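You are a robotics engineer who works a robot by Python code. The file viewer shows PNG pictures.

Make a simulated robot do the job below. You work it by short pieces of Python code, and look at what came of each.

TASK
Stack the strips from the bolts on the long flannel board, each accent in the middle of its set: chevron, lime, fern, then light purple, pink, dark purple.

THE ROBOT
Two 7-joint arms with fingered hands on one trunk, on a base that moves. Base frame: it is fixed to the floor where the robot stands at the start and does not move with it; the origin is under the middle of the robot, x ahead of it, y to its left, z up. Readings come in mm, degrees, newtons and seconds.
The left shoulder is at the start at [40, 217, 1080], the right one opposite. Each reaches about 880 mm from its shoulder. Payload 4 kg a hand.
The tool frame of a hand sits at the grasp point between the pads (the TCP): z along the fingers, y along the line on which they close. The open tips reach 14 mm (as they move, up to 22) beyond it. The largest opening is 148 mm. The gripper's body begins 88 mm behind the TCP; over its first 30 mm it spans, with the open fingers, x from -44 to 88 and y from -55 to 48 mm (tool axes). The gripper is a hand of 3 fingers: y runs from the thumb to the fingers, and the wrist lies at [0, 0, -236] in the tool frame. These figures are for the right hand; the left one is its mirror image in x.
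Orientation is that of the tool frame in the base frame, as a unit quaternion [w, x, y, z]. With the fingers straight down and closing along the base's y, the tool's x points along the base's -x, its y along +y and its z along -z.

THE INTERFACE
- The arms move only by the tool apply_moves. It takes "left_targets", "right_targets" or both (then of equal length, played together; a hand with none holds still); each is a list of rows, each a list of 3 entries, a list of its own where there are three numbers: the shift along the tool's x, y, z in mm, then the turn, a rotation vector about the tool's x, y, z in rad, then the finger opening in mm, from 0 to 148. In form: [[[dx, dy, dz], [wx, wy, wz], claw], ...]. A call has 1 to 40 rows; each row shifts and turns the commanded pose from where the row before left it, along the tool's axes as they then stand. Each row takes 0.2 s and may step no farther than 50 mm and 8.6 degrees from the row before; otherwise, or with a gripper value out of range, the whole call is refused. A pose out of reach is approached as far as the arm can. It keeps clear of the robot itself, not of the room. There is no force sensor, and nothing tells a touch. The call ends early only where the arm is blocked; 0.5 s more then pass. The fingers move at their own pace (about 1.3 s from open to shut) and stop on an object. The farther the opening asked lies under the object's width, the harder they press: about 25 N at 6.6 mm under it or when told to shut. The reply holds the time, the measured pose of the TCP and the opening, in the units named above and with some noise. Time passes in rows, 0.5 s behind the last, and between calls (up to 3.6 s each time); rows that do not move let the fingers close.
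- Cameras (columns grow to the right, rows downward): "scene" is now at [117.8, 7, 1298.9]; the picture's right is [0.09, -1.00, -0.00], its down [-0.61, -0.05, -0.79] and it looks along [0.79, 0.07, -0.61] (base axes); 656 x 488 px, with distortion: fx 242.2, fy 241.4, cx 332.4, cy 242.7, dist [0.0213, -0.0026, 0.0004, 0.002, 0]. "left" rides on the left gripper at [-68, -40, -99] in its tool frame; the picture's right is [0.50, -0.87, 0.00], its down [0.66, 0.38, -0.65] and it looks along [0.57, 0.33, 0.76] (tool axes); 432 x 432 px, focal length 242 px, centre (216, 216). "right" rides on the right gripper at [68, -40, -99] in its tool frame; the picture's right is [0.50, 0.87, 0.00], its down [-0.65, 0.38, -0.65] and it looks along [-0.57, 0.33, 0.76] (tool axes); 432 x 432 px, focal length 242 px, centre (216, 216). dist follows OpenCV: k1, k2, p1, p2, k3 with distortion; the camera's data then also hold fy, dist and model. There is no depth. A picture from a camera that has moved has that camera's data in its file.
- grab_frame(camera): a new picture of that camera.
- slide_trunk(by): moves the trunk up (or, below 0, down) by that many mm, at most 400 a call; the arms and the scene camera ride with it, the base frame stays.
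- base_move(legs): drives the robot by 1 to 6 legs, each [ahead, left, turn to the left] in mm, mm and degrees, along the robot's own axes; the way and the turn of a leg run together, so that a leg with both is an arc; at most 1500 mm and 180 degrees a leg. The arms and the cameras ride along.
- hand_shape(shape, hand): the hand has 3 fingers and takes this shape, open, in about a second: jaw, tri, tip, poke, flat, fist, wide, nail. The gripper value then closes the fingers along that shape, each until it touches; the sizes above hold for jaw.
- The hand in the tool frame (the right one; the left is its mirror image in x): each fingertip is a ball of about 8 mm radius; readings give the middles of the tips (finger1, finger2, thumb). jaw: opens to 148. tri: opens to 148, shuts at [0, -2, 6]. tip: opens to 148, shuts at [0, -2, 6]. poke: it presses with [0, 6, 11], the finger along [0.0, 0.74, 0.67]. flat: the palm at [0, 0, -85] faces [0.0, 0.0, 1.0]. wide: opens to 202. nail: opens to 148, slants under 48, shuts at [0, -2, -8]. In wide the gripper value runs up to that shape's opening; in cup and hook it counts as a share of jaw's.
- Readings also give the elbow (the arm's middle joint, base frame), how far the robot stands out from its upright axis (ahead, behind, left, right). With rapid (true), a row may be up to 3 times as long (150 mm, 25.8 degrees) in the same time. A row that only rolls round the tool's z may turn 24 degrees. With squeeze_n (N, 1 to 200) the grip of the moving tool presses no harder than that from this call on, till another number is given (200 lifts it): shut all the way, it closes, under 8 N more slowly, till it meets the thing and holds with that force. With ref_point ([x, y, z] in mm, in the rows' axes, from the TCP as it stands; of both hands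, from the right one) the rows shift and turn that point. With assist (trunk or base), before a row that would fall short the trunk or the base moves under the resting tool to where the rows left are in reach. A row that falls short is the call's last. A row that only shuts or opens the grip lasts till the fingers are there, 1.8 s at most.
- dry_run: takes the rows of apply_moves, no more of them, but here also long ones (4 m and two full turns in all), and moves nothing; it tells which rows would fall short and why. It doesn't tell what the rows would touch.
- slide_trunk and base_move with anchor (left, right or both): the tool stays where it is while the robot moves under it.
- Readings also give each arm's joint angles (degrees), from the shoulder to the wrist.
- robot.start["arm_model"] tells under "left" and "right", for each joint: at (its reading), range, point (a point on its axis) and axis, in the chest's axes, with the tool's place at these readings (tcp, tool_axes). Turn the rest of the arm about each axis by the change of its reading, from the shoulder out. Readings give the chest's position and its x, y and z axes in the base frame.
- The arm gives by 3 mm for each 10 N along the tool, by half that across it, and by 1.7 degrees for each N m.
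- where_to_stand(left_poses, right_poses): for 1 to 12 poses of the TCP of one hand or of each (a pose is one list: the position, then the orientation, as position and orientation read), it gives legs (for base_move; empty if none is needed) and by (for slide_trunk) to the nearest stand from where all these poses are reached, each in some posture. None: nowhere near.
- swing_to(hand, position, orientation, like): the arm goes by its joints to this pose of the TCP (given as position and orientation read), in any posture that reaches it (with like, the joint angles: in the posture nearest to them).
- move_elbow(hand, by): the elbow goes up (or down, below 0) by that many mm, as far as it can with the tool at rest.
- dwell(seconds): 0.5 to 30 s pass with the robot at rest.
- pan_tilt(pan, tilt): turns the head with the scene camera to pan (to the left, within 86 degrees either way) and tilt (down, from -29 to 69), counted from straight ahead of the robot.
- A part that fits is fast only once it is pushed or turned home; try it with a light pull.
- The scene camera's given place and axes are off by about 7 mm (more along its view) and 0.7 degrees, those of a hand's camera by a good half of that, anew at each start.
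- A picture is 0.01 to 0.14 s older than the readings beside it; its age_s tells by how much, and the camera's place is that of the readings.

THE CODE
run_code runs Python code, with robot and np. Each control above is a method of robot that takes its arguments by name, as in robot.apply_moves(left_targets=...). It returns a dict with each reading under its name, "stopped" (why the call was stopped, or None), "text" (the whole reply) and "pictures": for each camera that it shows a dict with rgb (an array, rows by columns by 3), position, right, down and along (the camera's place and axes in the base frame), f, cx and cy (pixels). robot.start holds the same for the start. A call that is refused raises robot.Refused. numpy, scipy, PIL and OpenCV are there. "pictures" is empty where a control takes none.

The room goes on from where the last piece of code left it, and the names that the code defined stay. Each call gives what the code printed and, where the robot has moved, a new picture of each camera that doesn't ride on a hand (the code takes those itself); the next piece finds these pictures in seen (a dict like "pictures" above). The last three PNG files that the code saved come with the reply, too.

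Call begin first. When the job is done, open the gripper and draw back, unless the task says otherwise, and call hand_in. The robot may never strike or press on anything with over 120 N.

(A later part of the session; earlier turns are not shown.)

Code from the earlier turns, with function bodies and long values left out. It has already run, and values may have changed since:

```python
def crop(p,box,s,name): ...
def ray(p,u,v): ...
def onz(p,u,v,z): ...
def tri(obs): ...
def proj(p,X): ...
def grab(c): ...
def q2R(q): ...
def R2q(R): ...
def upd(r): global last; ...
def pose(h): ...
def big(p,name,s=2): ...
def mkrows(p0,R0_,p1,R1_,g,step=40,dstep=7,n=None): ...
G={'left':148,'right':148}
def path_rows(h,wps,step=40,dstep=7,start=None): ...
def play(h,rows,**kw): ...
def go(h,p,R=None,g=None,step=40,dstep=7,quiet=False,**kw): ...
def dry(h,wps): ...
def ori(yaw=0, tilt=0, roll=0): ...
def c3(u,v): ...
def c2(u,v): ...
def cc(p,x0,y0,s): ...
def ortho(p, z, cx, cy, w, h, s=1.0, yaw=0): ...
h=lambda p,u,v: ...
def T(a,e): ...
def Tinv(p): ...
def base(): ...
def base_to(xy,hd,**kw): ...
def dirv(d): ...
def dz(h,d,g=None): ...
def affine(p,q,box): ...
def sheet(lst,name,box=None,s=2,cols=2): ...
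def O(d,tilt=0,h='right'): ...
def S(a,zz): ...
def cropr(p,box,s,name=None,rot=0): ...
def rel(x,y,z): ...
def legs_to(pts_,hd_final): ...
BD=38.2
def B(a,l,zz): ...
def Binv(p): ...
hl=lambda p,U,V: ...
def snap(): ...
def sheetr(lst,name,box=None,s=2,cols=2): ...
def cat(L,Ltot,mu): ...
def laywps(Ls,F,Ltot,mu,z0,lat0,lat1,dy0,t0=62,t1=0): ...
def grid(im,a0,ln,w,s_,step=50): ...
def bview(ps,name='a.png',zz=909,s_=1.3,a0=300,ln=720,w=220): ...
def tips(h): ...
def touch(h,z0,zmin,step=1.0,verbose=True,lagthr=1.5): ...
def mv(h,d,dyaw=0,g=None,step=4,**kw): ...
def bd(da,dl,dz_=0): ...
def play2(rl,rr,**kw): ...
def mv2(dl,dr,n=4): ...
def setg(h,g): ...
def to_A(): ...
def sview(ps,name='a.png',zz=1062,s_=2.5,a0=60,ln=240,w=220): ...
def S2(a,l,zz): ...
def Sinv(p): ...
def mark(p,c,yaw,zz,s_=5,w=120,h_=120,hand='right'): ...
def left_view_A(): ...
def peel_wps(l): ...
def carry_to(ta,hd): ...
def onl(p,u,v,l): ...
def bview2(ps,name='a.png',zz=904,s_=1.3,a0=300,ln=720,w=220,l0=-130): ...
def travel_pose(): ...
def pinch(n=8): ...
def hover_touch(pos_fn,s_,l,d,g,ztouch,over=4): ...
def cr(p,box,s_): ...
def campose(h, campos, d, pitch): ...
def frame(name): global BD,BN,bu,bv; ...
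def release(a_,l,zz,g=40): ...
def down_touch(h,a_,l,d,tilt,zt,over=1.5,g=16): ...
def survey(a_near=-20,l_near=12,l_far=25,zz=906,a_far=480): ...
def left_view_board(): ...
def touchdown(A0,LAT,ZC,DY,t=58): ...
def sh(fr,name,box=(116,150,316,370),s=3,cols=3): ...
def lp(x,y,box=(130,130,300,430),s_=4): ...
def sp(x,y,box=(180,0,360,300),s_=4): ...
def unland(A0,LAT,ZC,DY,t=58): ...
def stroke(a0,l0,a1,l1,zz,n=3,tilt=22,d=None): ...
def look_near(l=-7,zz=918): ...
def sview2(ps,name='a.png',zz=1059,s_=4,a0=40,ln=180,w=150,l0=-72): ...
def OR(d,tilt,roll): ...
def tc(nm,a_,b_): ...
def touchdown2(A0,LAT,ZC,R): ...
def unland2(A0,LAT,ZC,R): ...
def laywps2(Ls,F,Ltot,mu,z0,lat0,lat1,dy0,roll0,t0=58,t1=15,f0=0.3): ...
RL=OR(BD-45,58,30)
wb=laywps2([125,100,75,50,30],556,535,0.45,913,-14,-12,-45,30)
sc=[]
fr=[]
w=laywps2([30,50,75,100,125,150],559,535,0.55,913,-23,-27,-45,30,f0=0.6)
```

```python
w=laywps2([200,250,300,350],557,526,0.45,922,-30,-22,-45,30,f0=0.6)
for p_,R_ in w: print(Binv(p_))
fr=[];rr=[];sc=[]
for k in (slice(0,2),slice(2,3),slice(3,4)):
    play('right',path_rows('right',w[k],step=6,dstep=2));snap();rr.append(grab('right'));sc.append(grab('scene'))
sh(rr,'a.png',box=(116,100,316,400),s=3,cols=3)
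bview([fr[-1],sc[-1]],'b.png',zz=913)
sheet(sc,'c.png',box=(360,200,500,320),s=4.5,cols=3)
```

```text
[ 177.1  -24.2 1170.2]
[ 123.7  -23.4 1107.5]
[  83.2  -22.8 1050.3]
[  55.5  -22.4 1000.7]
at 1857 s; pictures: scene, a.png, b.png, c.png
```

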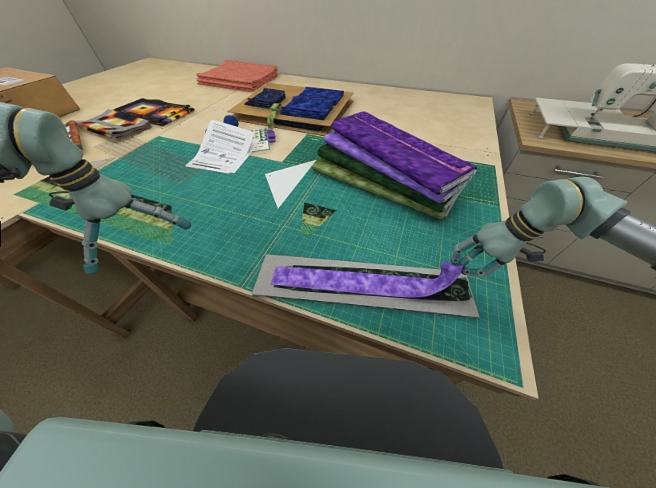

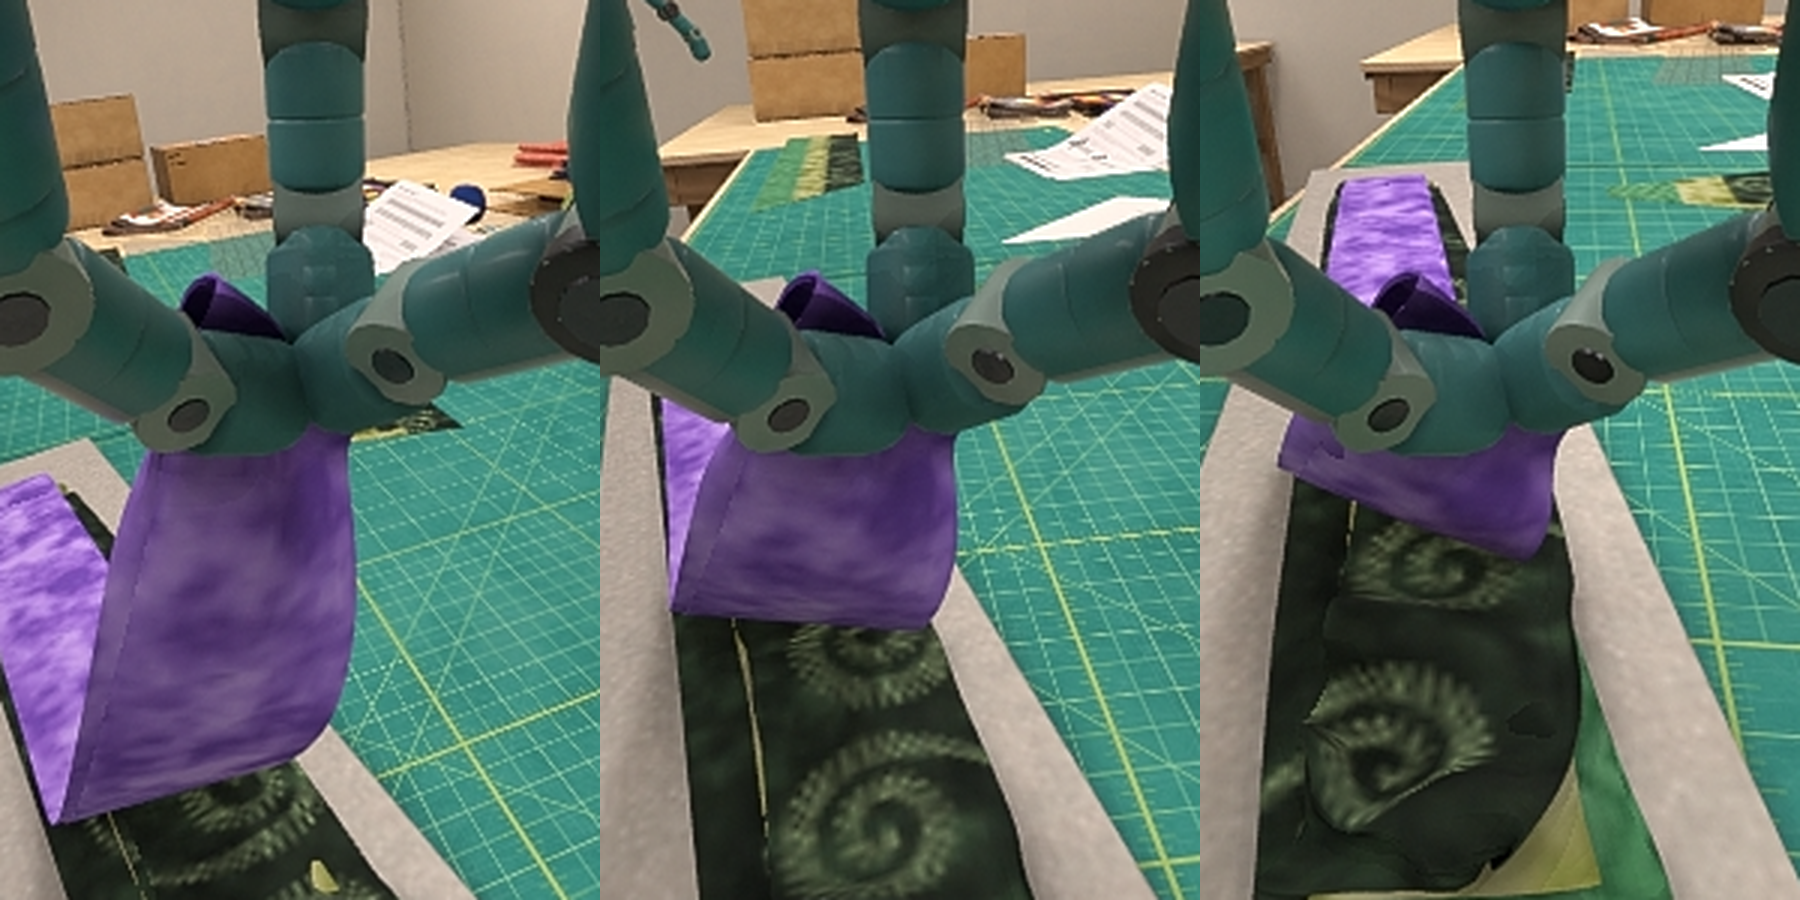

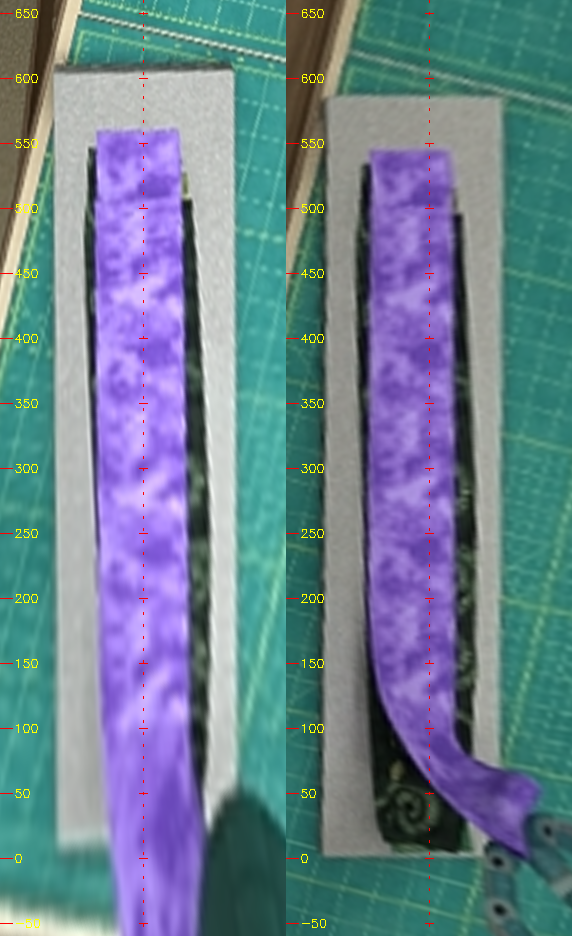

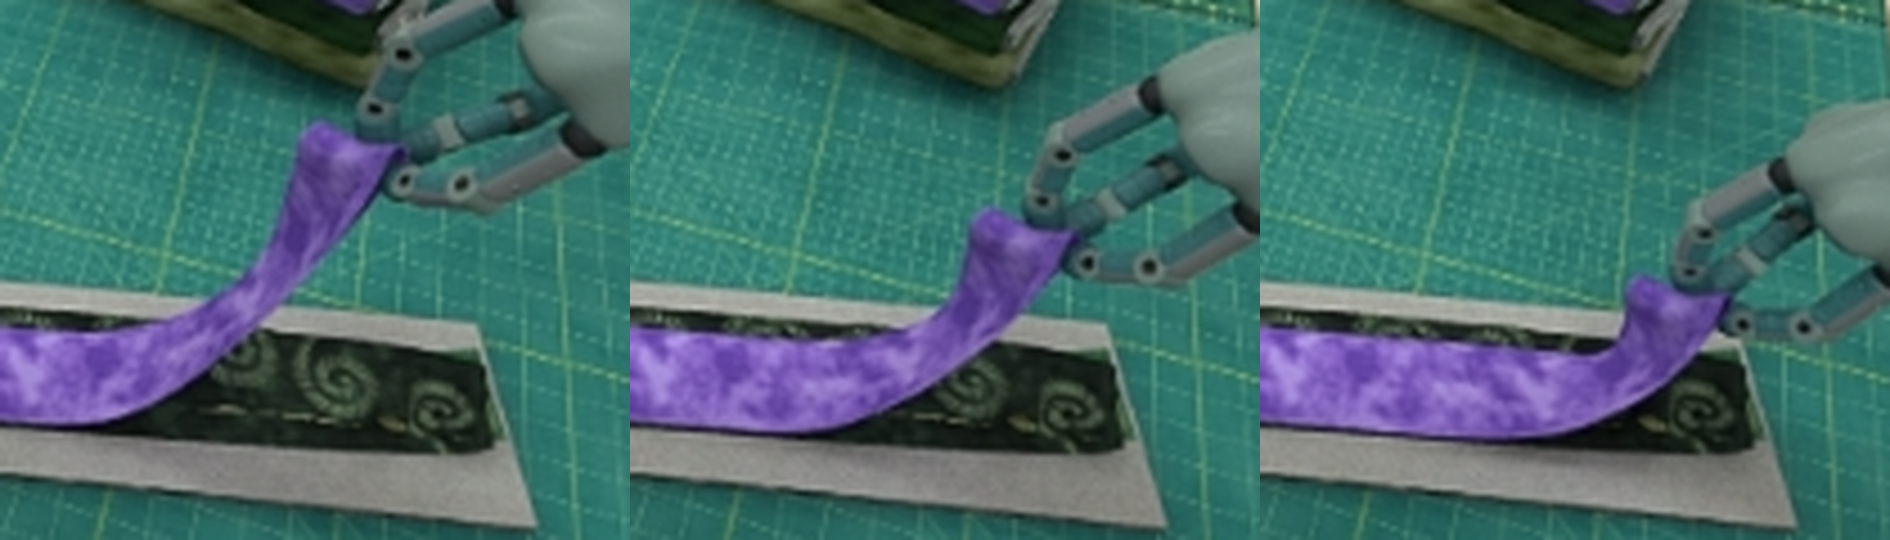

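```python
rr=[];sc=[]
for p_,R_ in [(B(37,-16,970),OR(BD-15,20,5)),(B(26,-10,952),OR(BD-20,18,5))]:
    go('right',p_,R_,step=3,dstep=1.5,quiet=True);snap();rr.append(grab('right'));sc.append(grab('scene'))
sh(rr,'a.png',box=(116,100,316,400),s=3,cols=2)
bview([fr[-1],sc[-1]],'b.png',zz=913)
sheet(sc,'c.png',box=(390,230,500,320),s=7,cols=2)
```

```text
at 1862 s; pictures: scene, a.png, b.png, c.png
```

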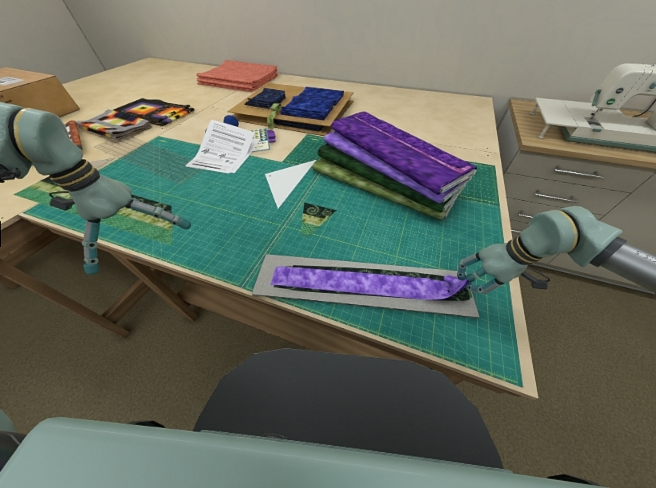

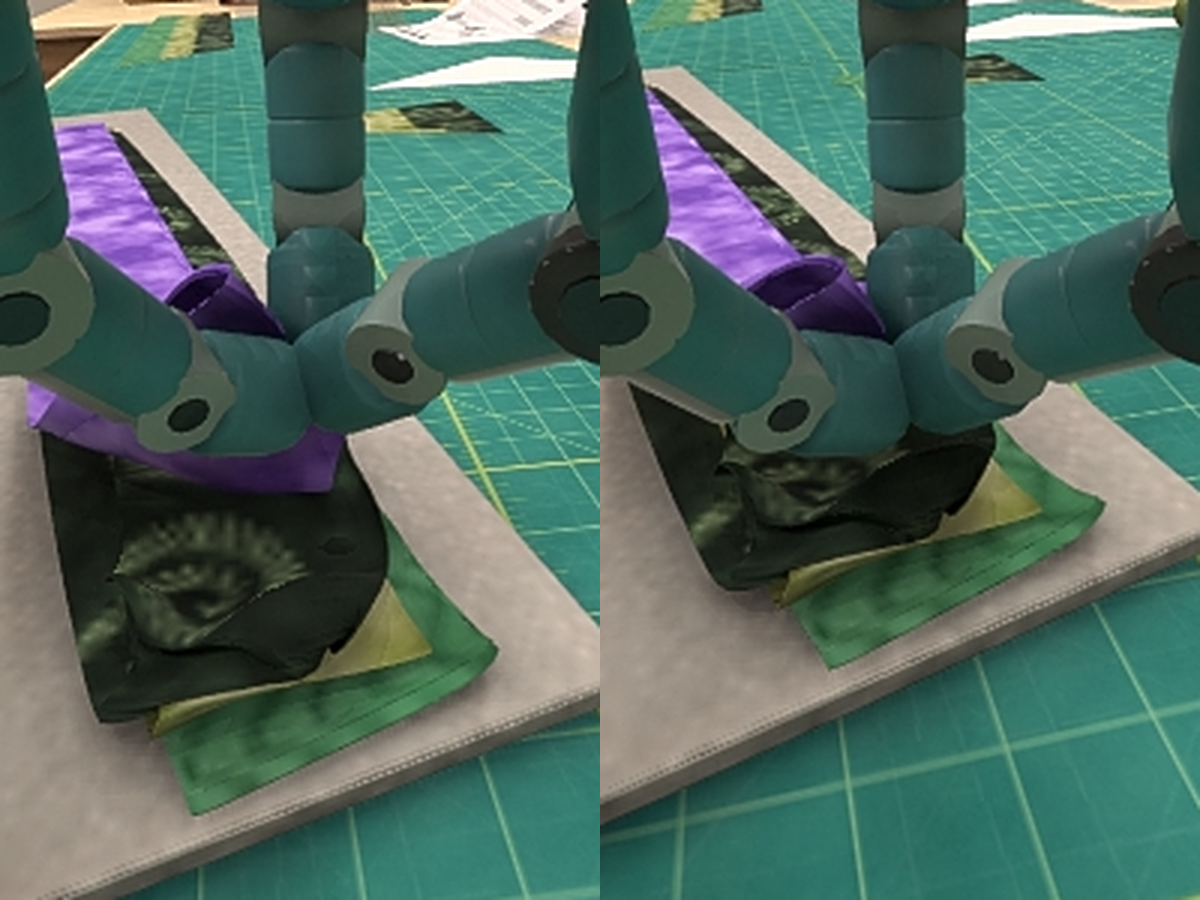

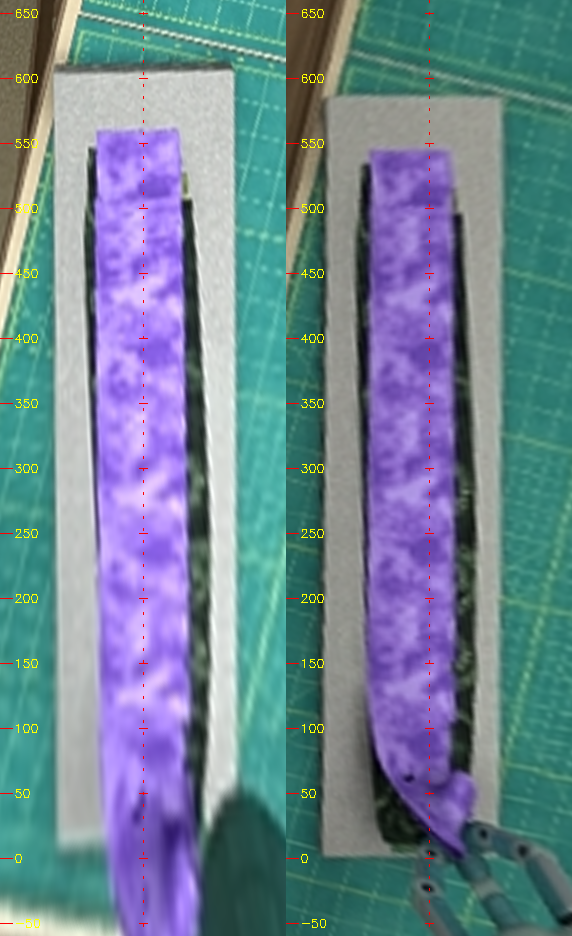

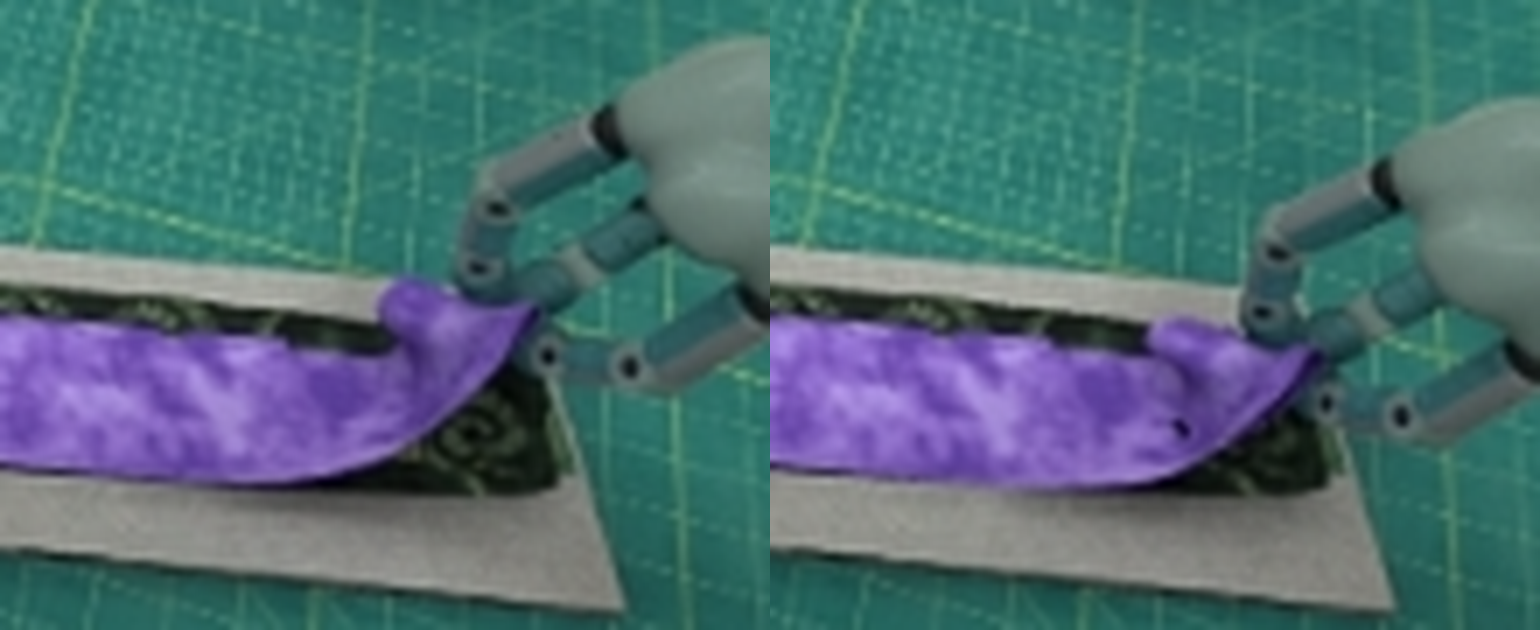

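```python
rr=[];sc=[]
RR=OR(BD-20,18,5)
go('right',B(20,-11,947),RR,step=2,quiet=True);rr.append(grab('right'));sc.append(grab('scene'))
r=play('right',[[[0,0,0],[0,0,0],20]],squeeze_n=200);rr.append(grab('right'));sc.append(grab('scene'))
r=play('right',[[[0,0,0],[0,0,0],36]]);rr.append(grab('right'));sc.append(grab('scene'))
sh(rr,'a.png',box=(116,130,316,330),s=3,cols=3)
sheet(sc,'c.png',box=(410,245,500,320),s=7,cols=3)
```

```text
at 1865 s; pictures: scene, a.png, c.png
```

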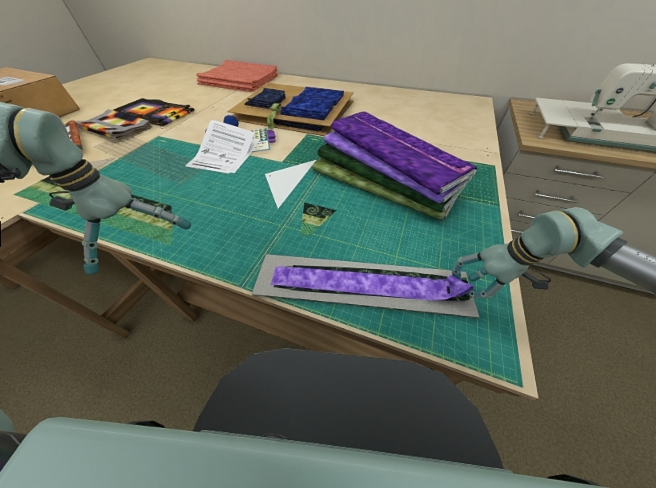

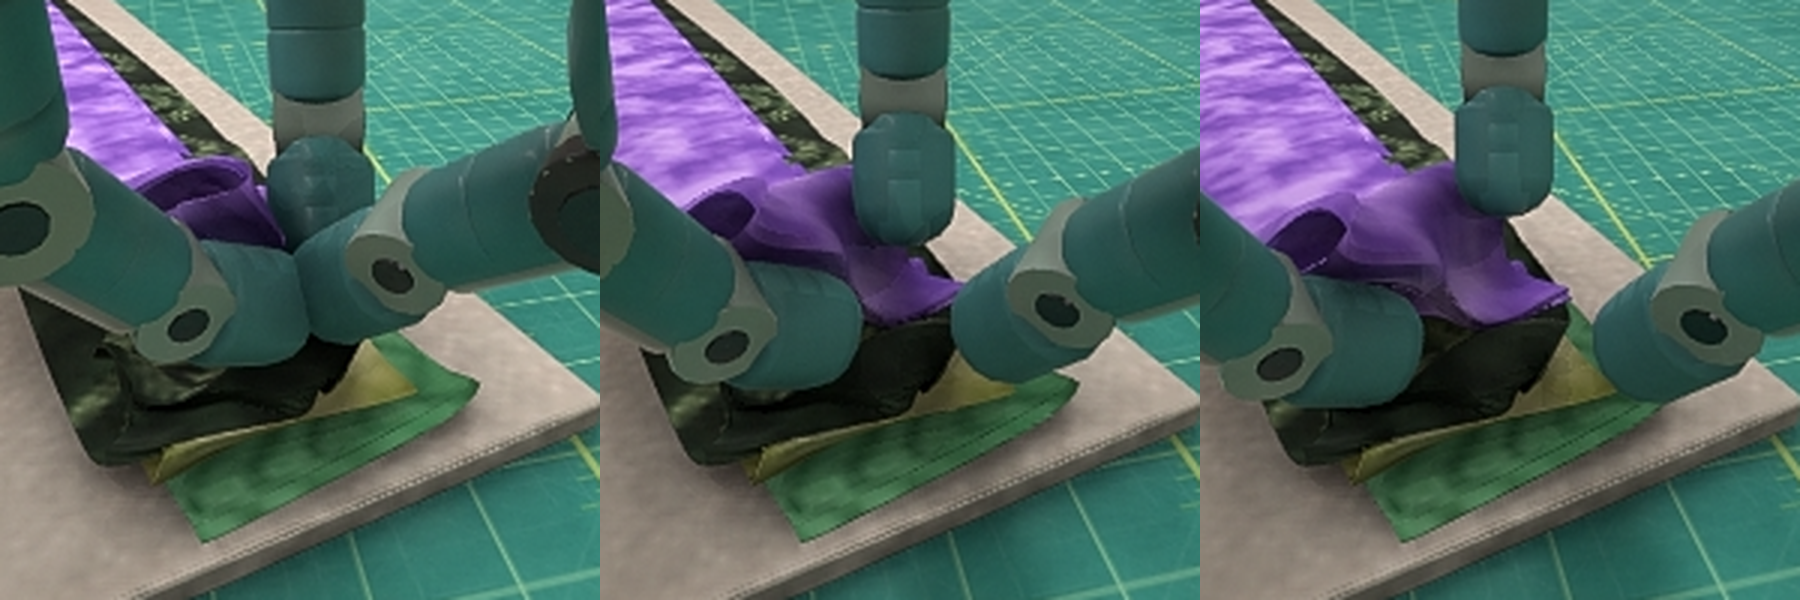

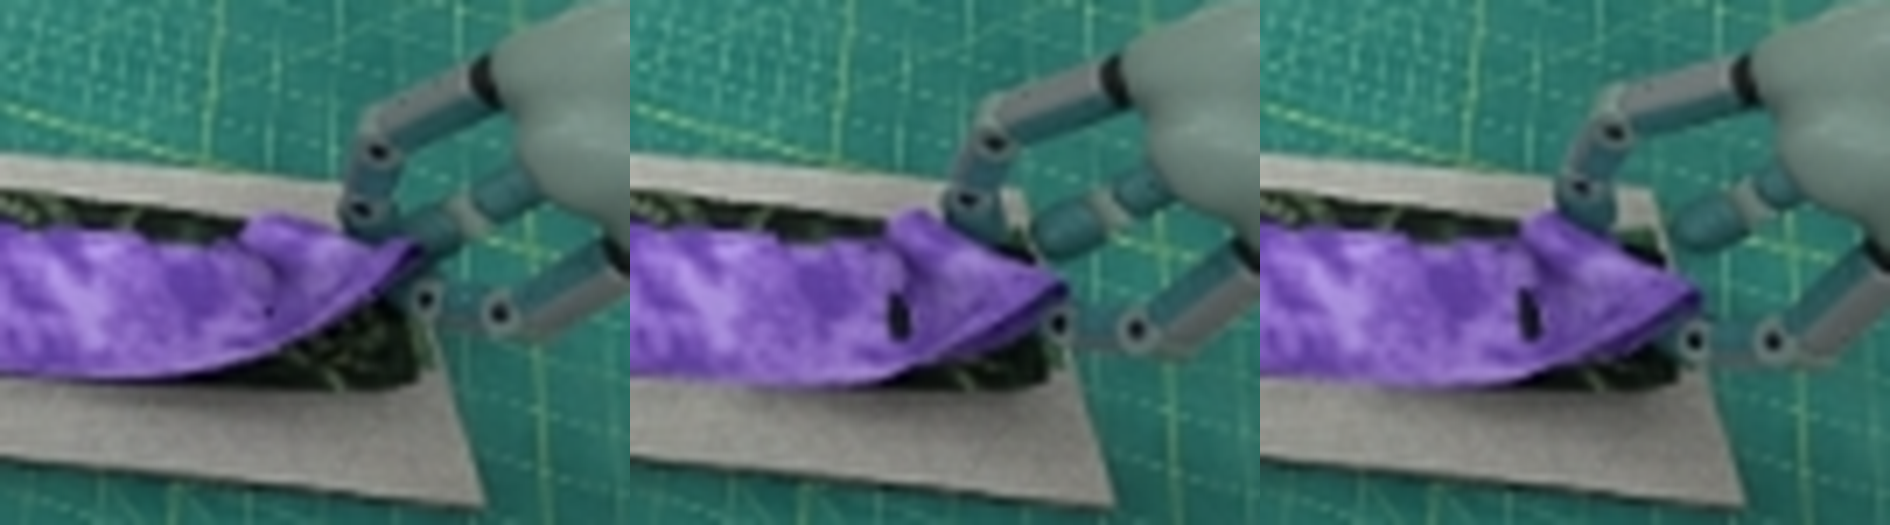

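```python
go('right',B(0,-8,950),RR,step=3,quiet=True)
go('right',B(-15,-8,958),RR,step=4,quiet=True)
a,b=look_near(zz=922)
crop(grab('scene'),(400,250,490,320),10,'c.png')
```

```text
at 1872 s; pictures: scene, a.png, b.png, c.png
```

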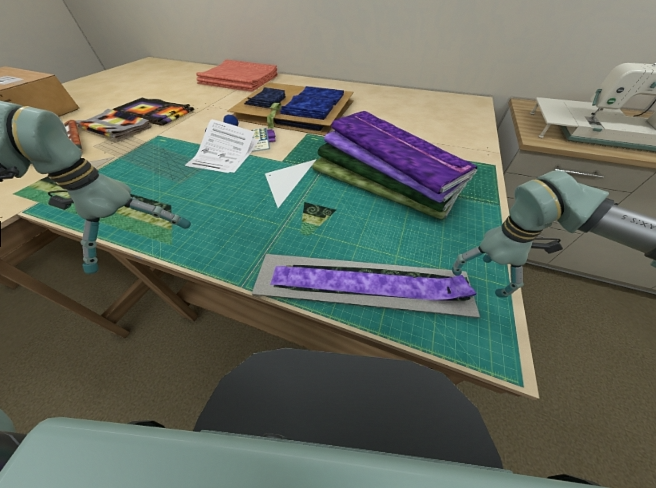

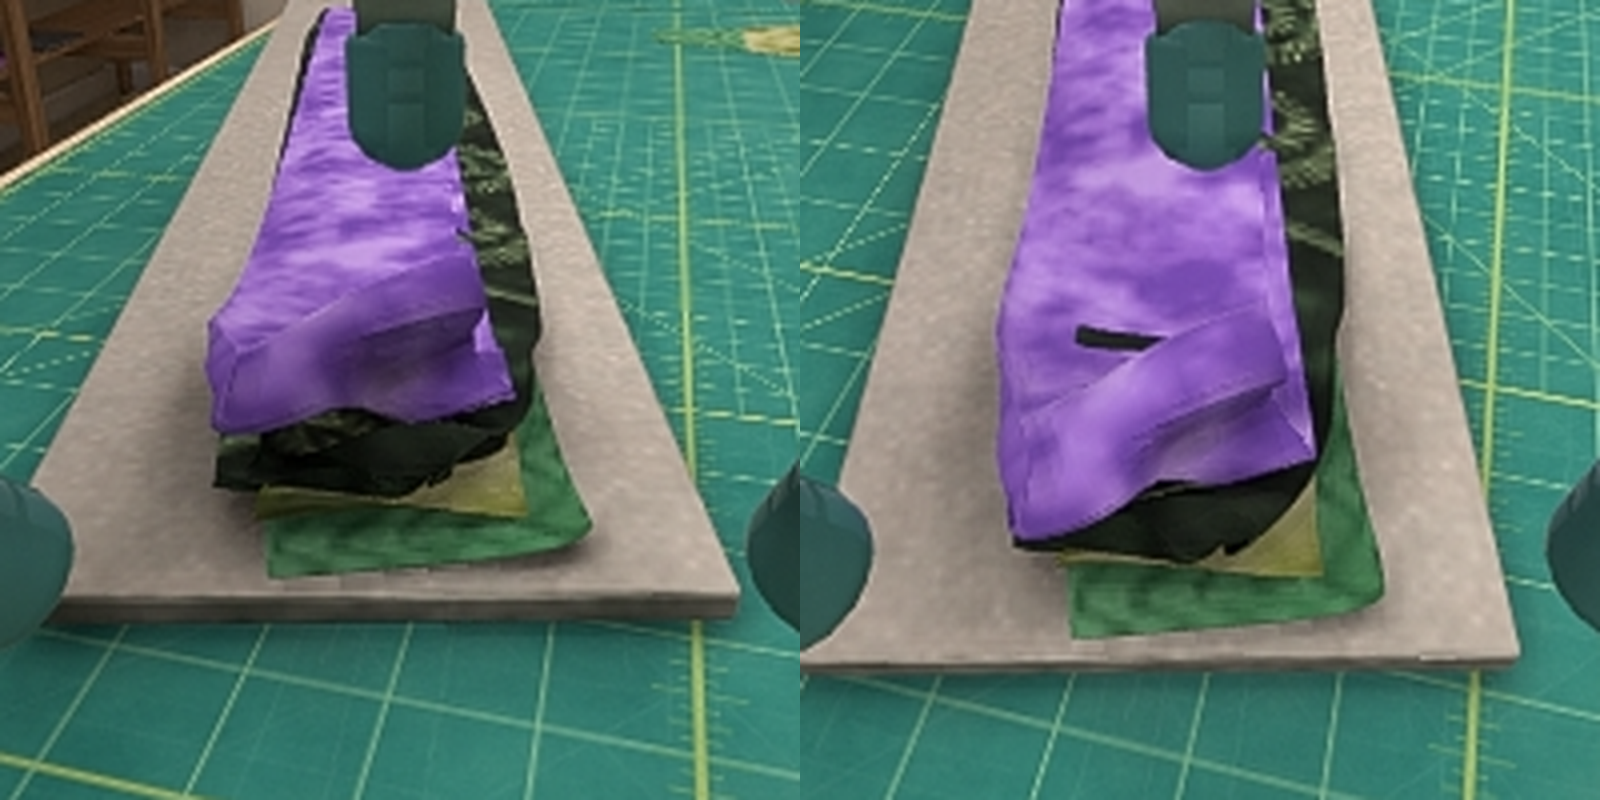

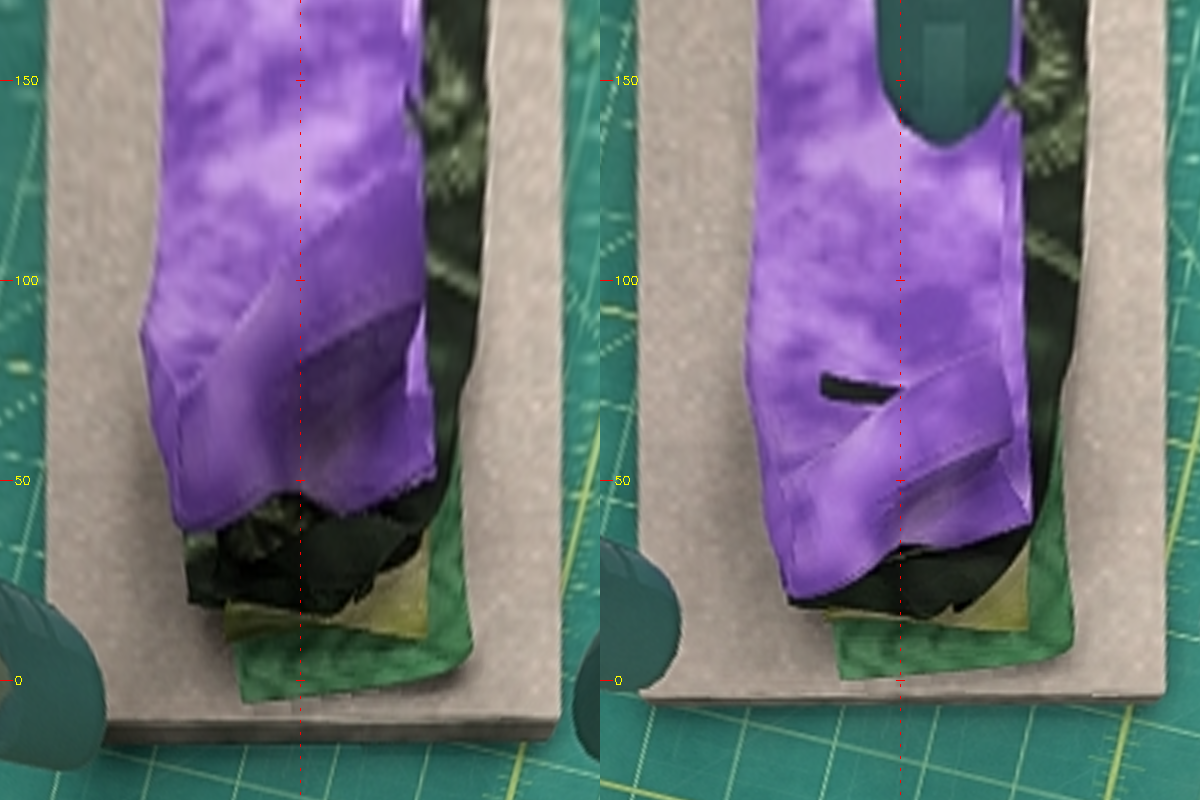

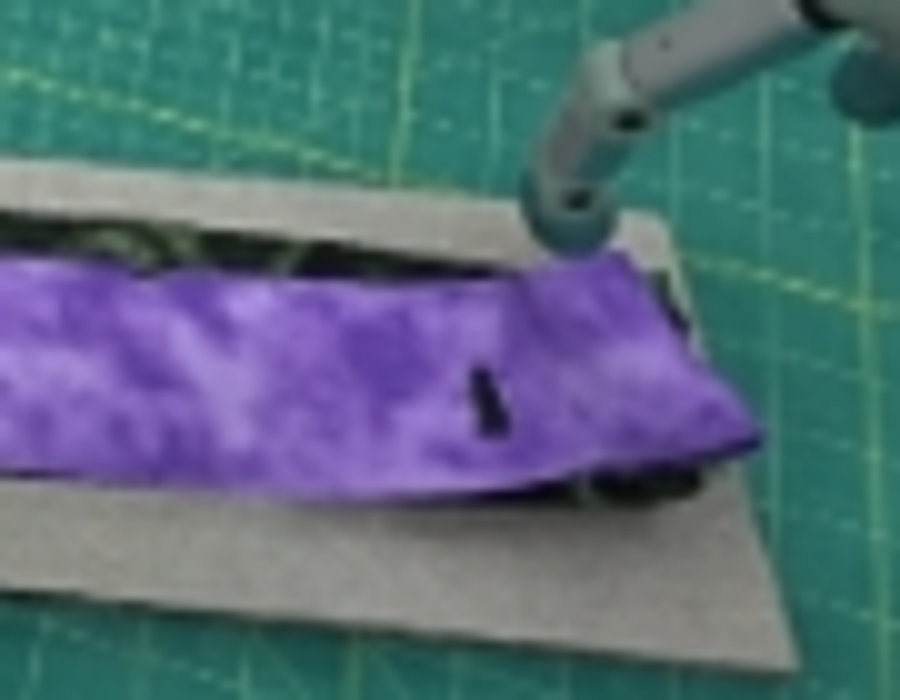

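```python
go('right',B(-10,-5,1005),O(BD,20),g=20,quiet=True);setg('right',20)
upd(robot.hand_shape(shape='jaw',hand='left'));G['left']=148
go('left',B(400,10,1050),O(BD+180,20,'left'),g=22,quiet=True);setg('left',22)
go('left',B(185,2,990),O(BD+180,22,'left'),quiet=True)
down_touch('left',175,2,BD+180,22,930.5,over=2.5,g=22)
def stroke(a0,l0,a1,l1,zz,n=3,tilt=22,d=None,up=45,z1=None):
    d=BD if d is None else d
    z1=zz if z1 is None else z1
    R=O(d,tilt);fr=[]
    go('right',B(a0,l0,zz+up),R,step=15,quiet=True)
    go('right',B(a0,l0,zz+8),R,step=4,quiet=True);fr.append(grab('right'))
    go('right',B(a0,l0,zz),R,step=2,quiet=True);print(Binv(pose('right')[0]));fr.append(grab('right'))
    for k in range(1,n+1):
        go('right',B(a0+(a1-a0)*k/n,l0+(l1-l0)*k/n,zz+(z1-zz)*k/n),R,step=2,quiet=True);print(Binv(pose('right')[0]));fr.append(grab('right'))
    return fr
fr=stroke(85,2,40,-2,934,n=4,z1=935)
sh(fr,'a.png',box=(116,150,316,370),s=3)
cropr(grab('left'),(130,160,300,290),5,'b.png',180)
```

```text
left [(934.0, 1.0), (932.5, 0.1), (931.0, 0.8), (929.5, 1.8), (928.0, 3.0)]
[ 84.8   1.9 933.5]
[ 74.8   0.9 932.5]
[ 62.3   0.6 936.6]
[ 51.   -0.7 935.1]
[ 40.3  -3.  934.1]
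at 1900 s; pictures: scene, a.png, b.png
```

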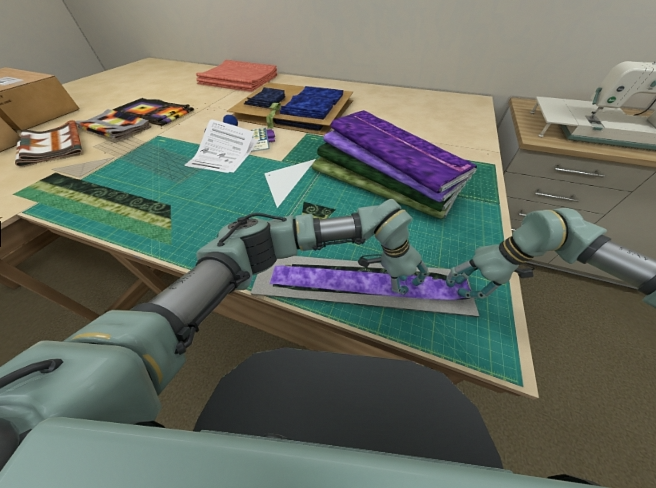

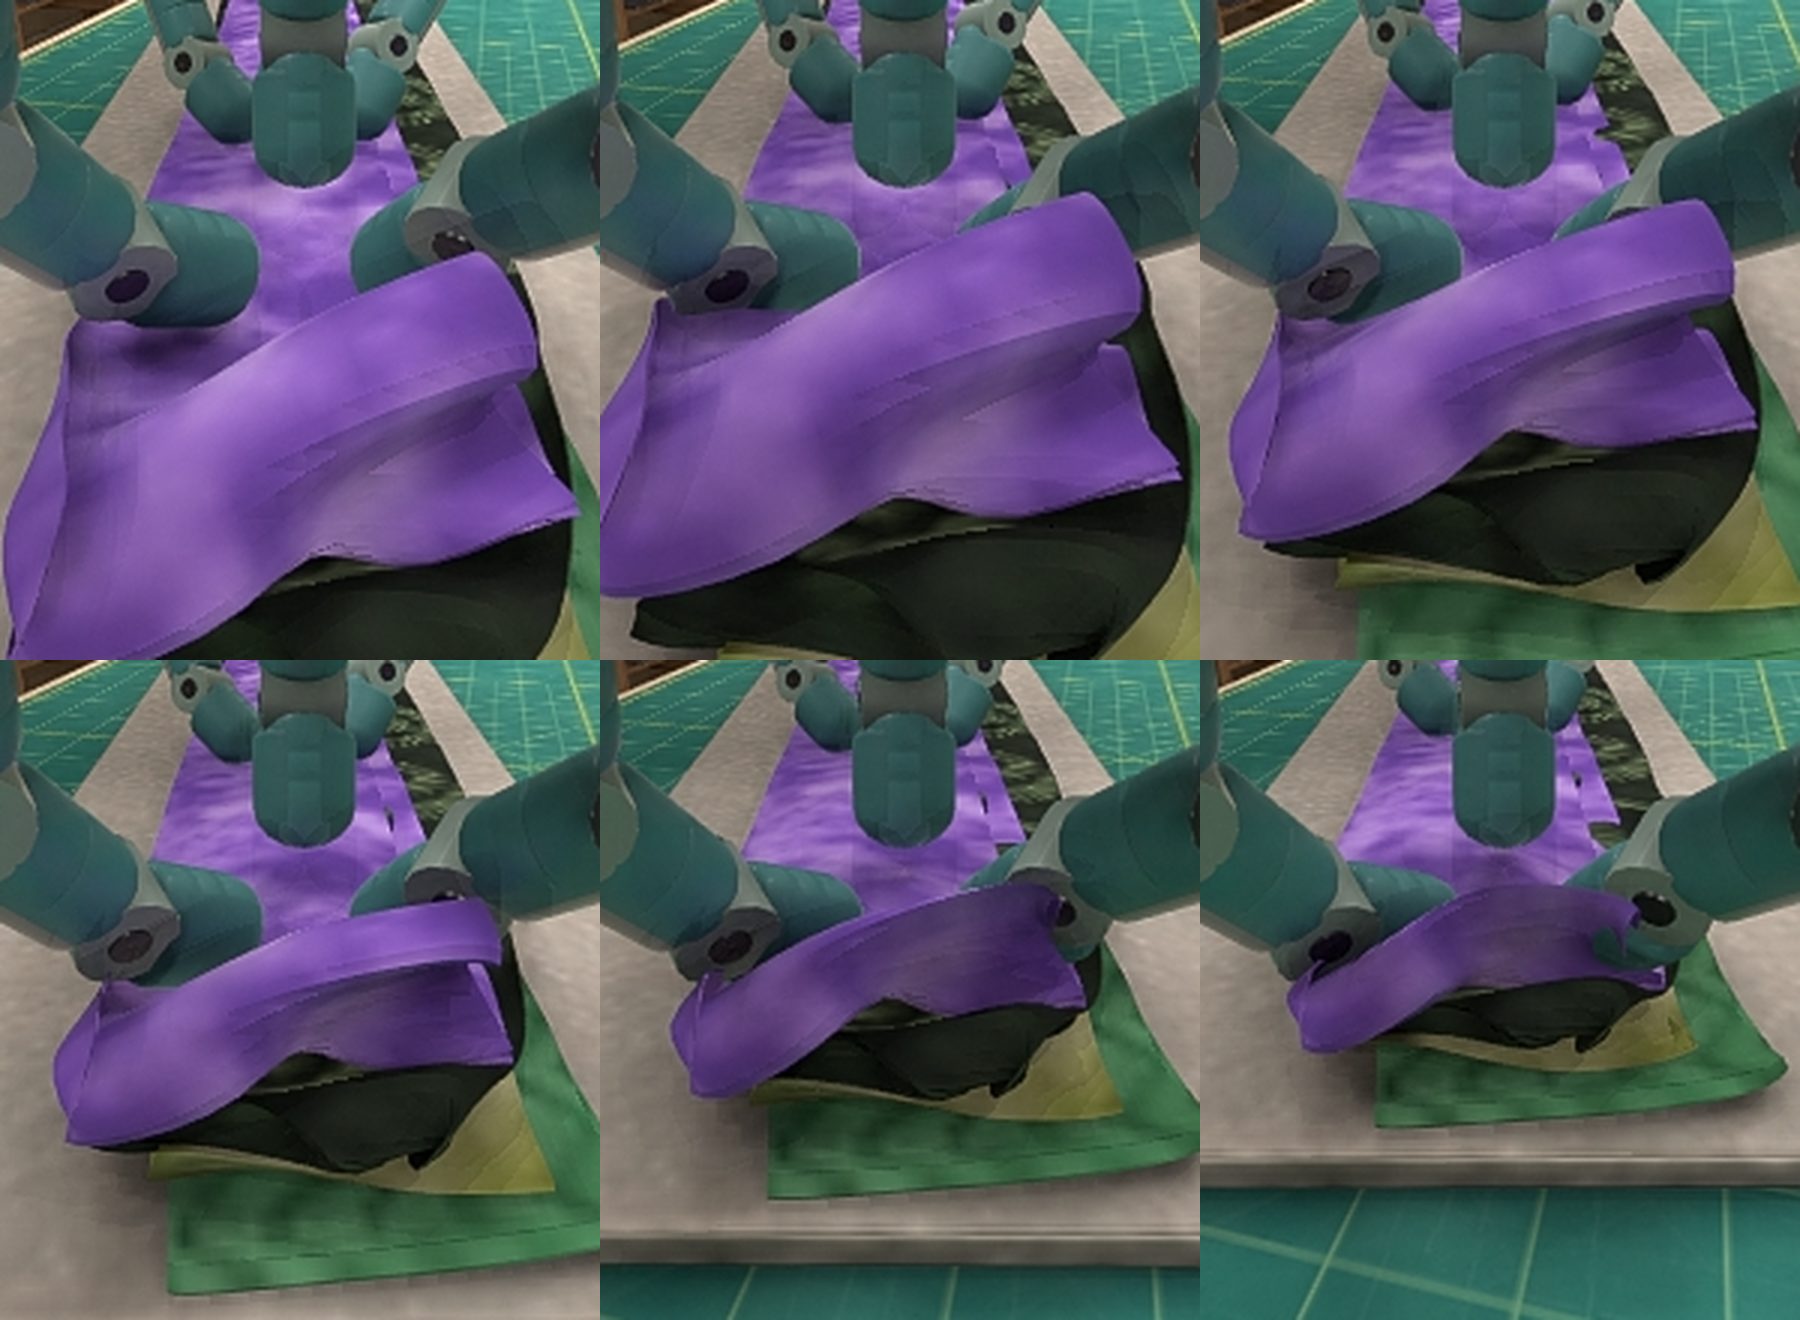

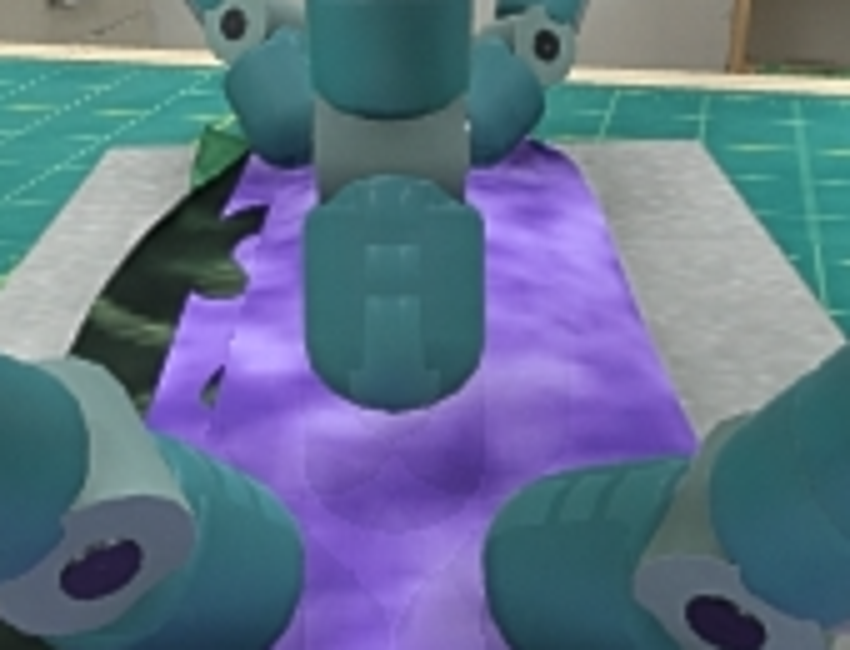

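```python
fr=[]
for a_ in (31,22):
    go('right',B(a_,-1,936),O(BD,22),step=2,quiet=True);fr.append(grab('right'))
go('right',B(16,-1,944),O(BD,22),step=2,quiet=True);fr.append(grab('right'))
a,b=look_near(zz=922)
sh(fr,'c.png',box=(116,150,316,350),s=3,cols=3)
```

```text
at 1908 s; pictures: scene, a.png, b.png, c.png
```

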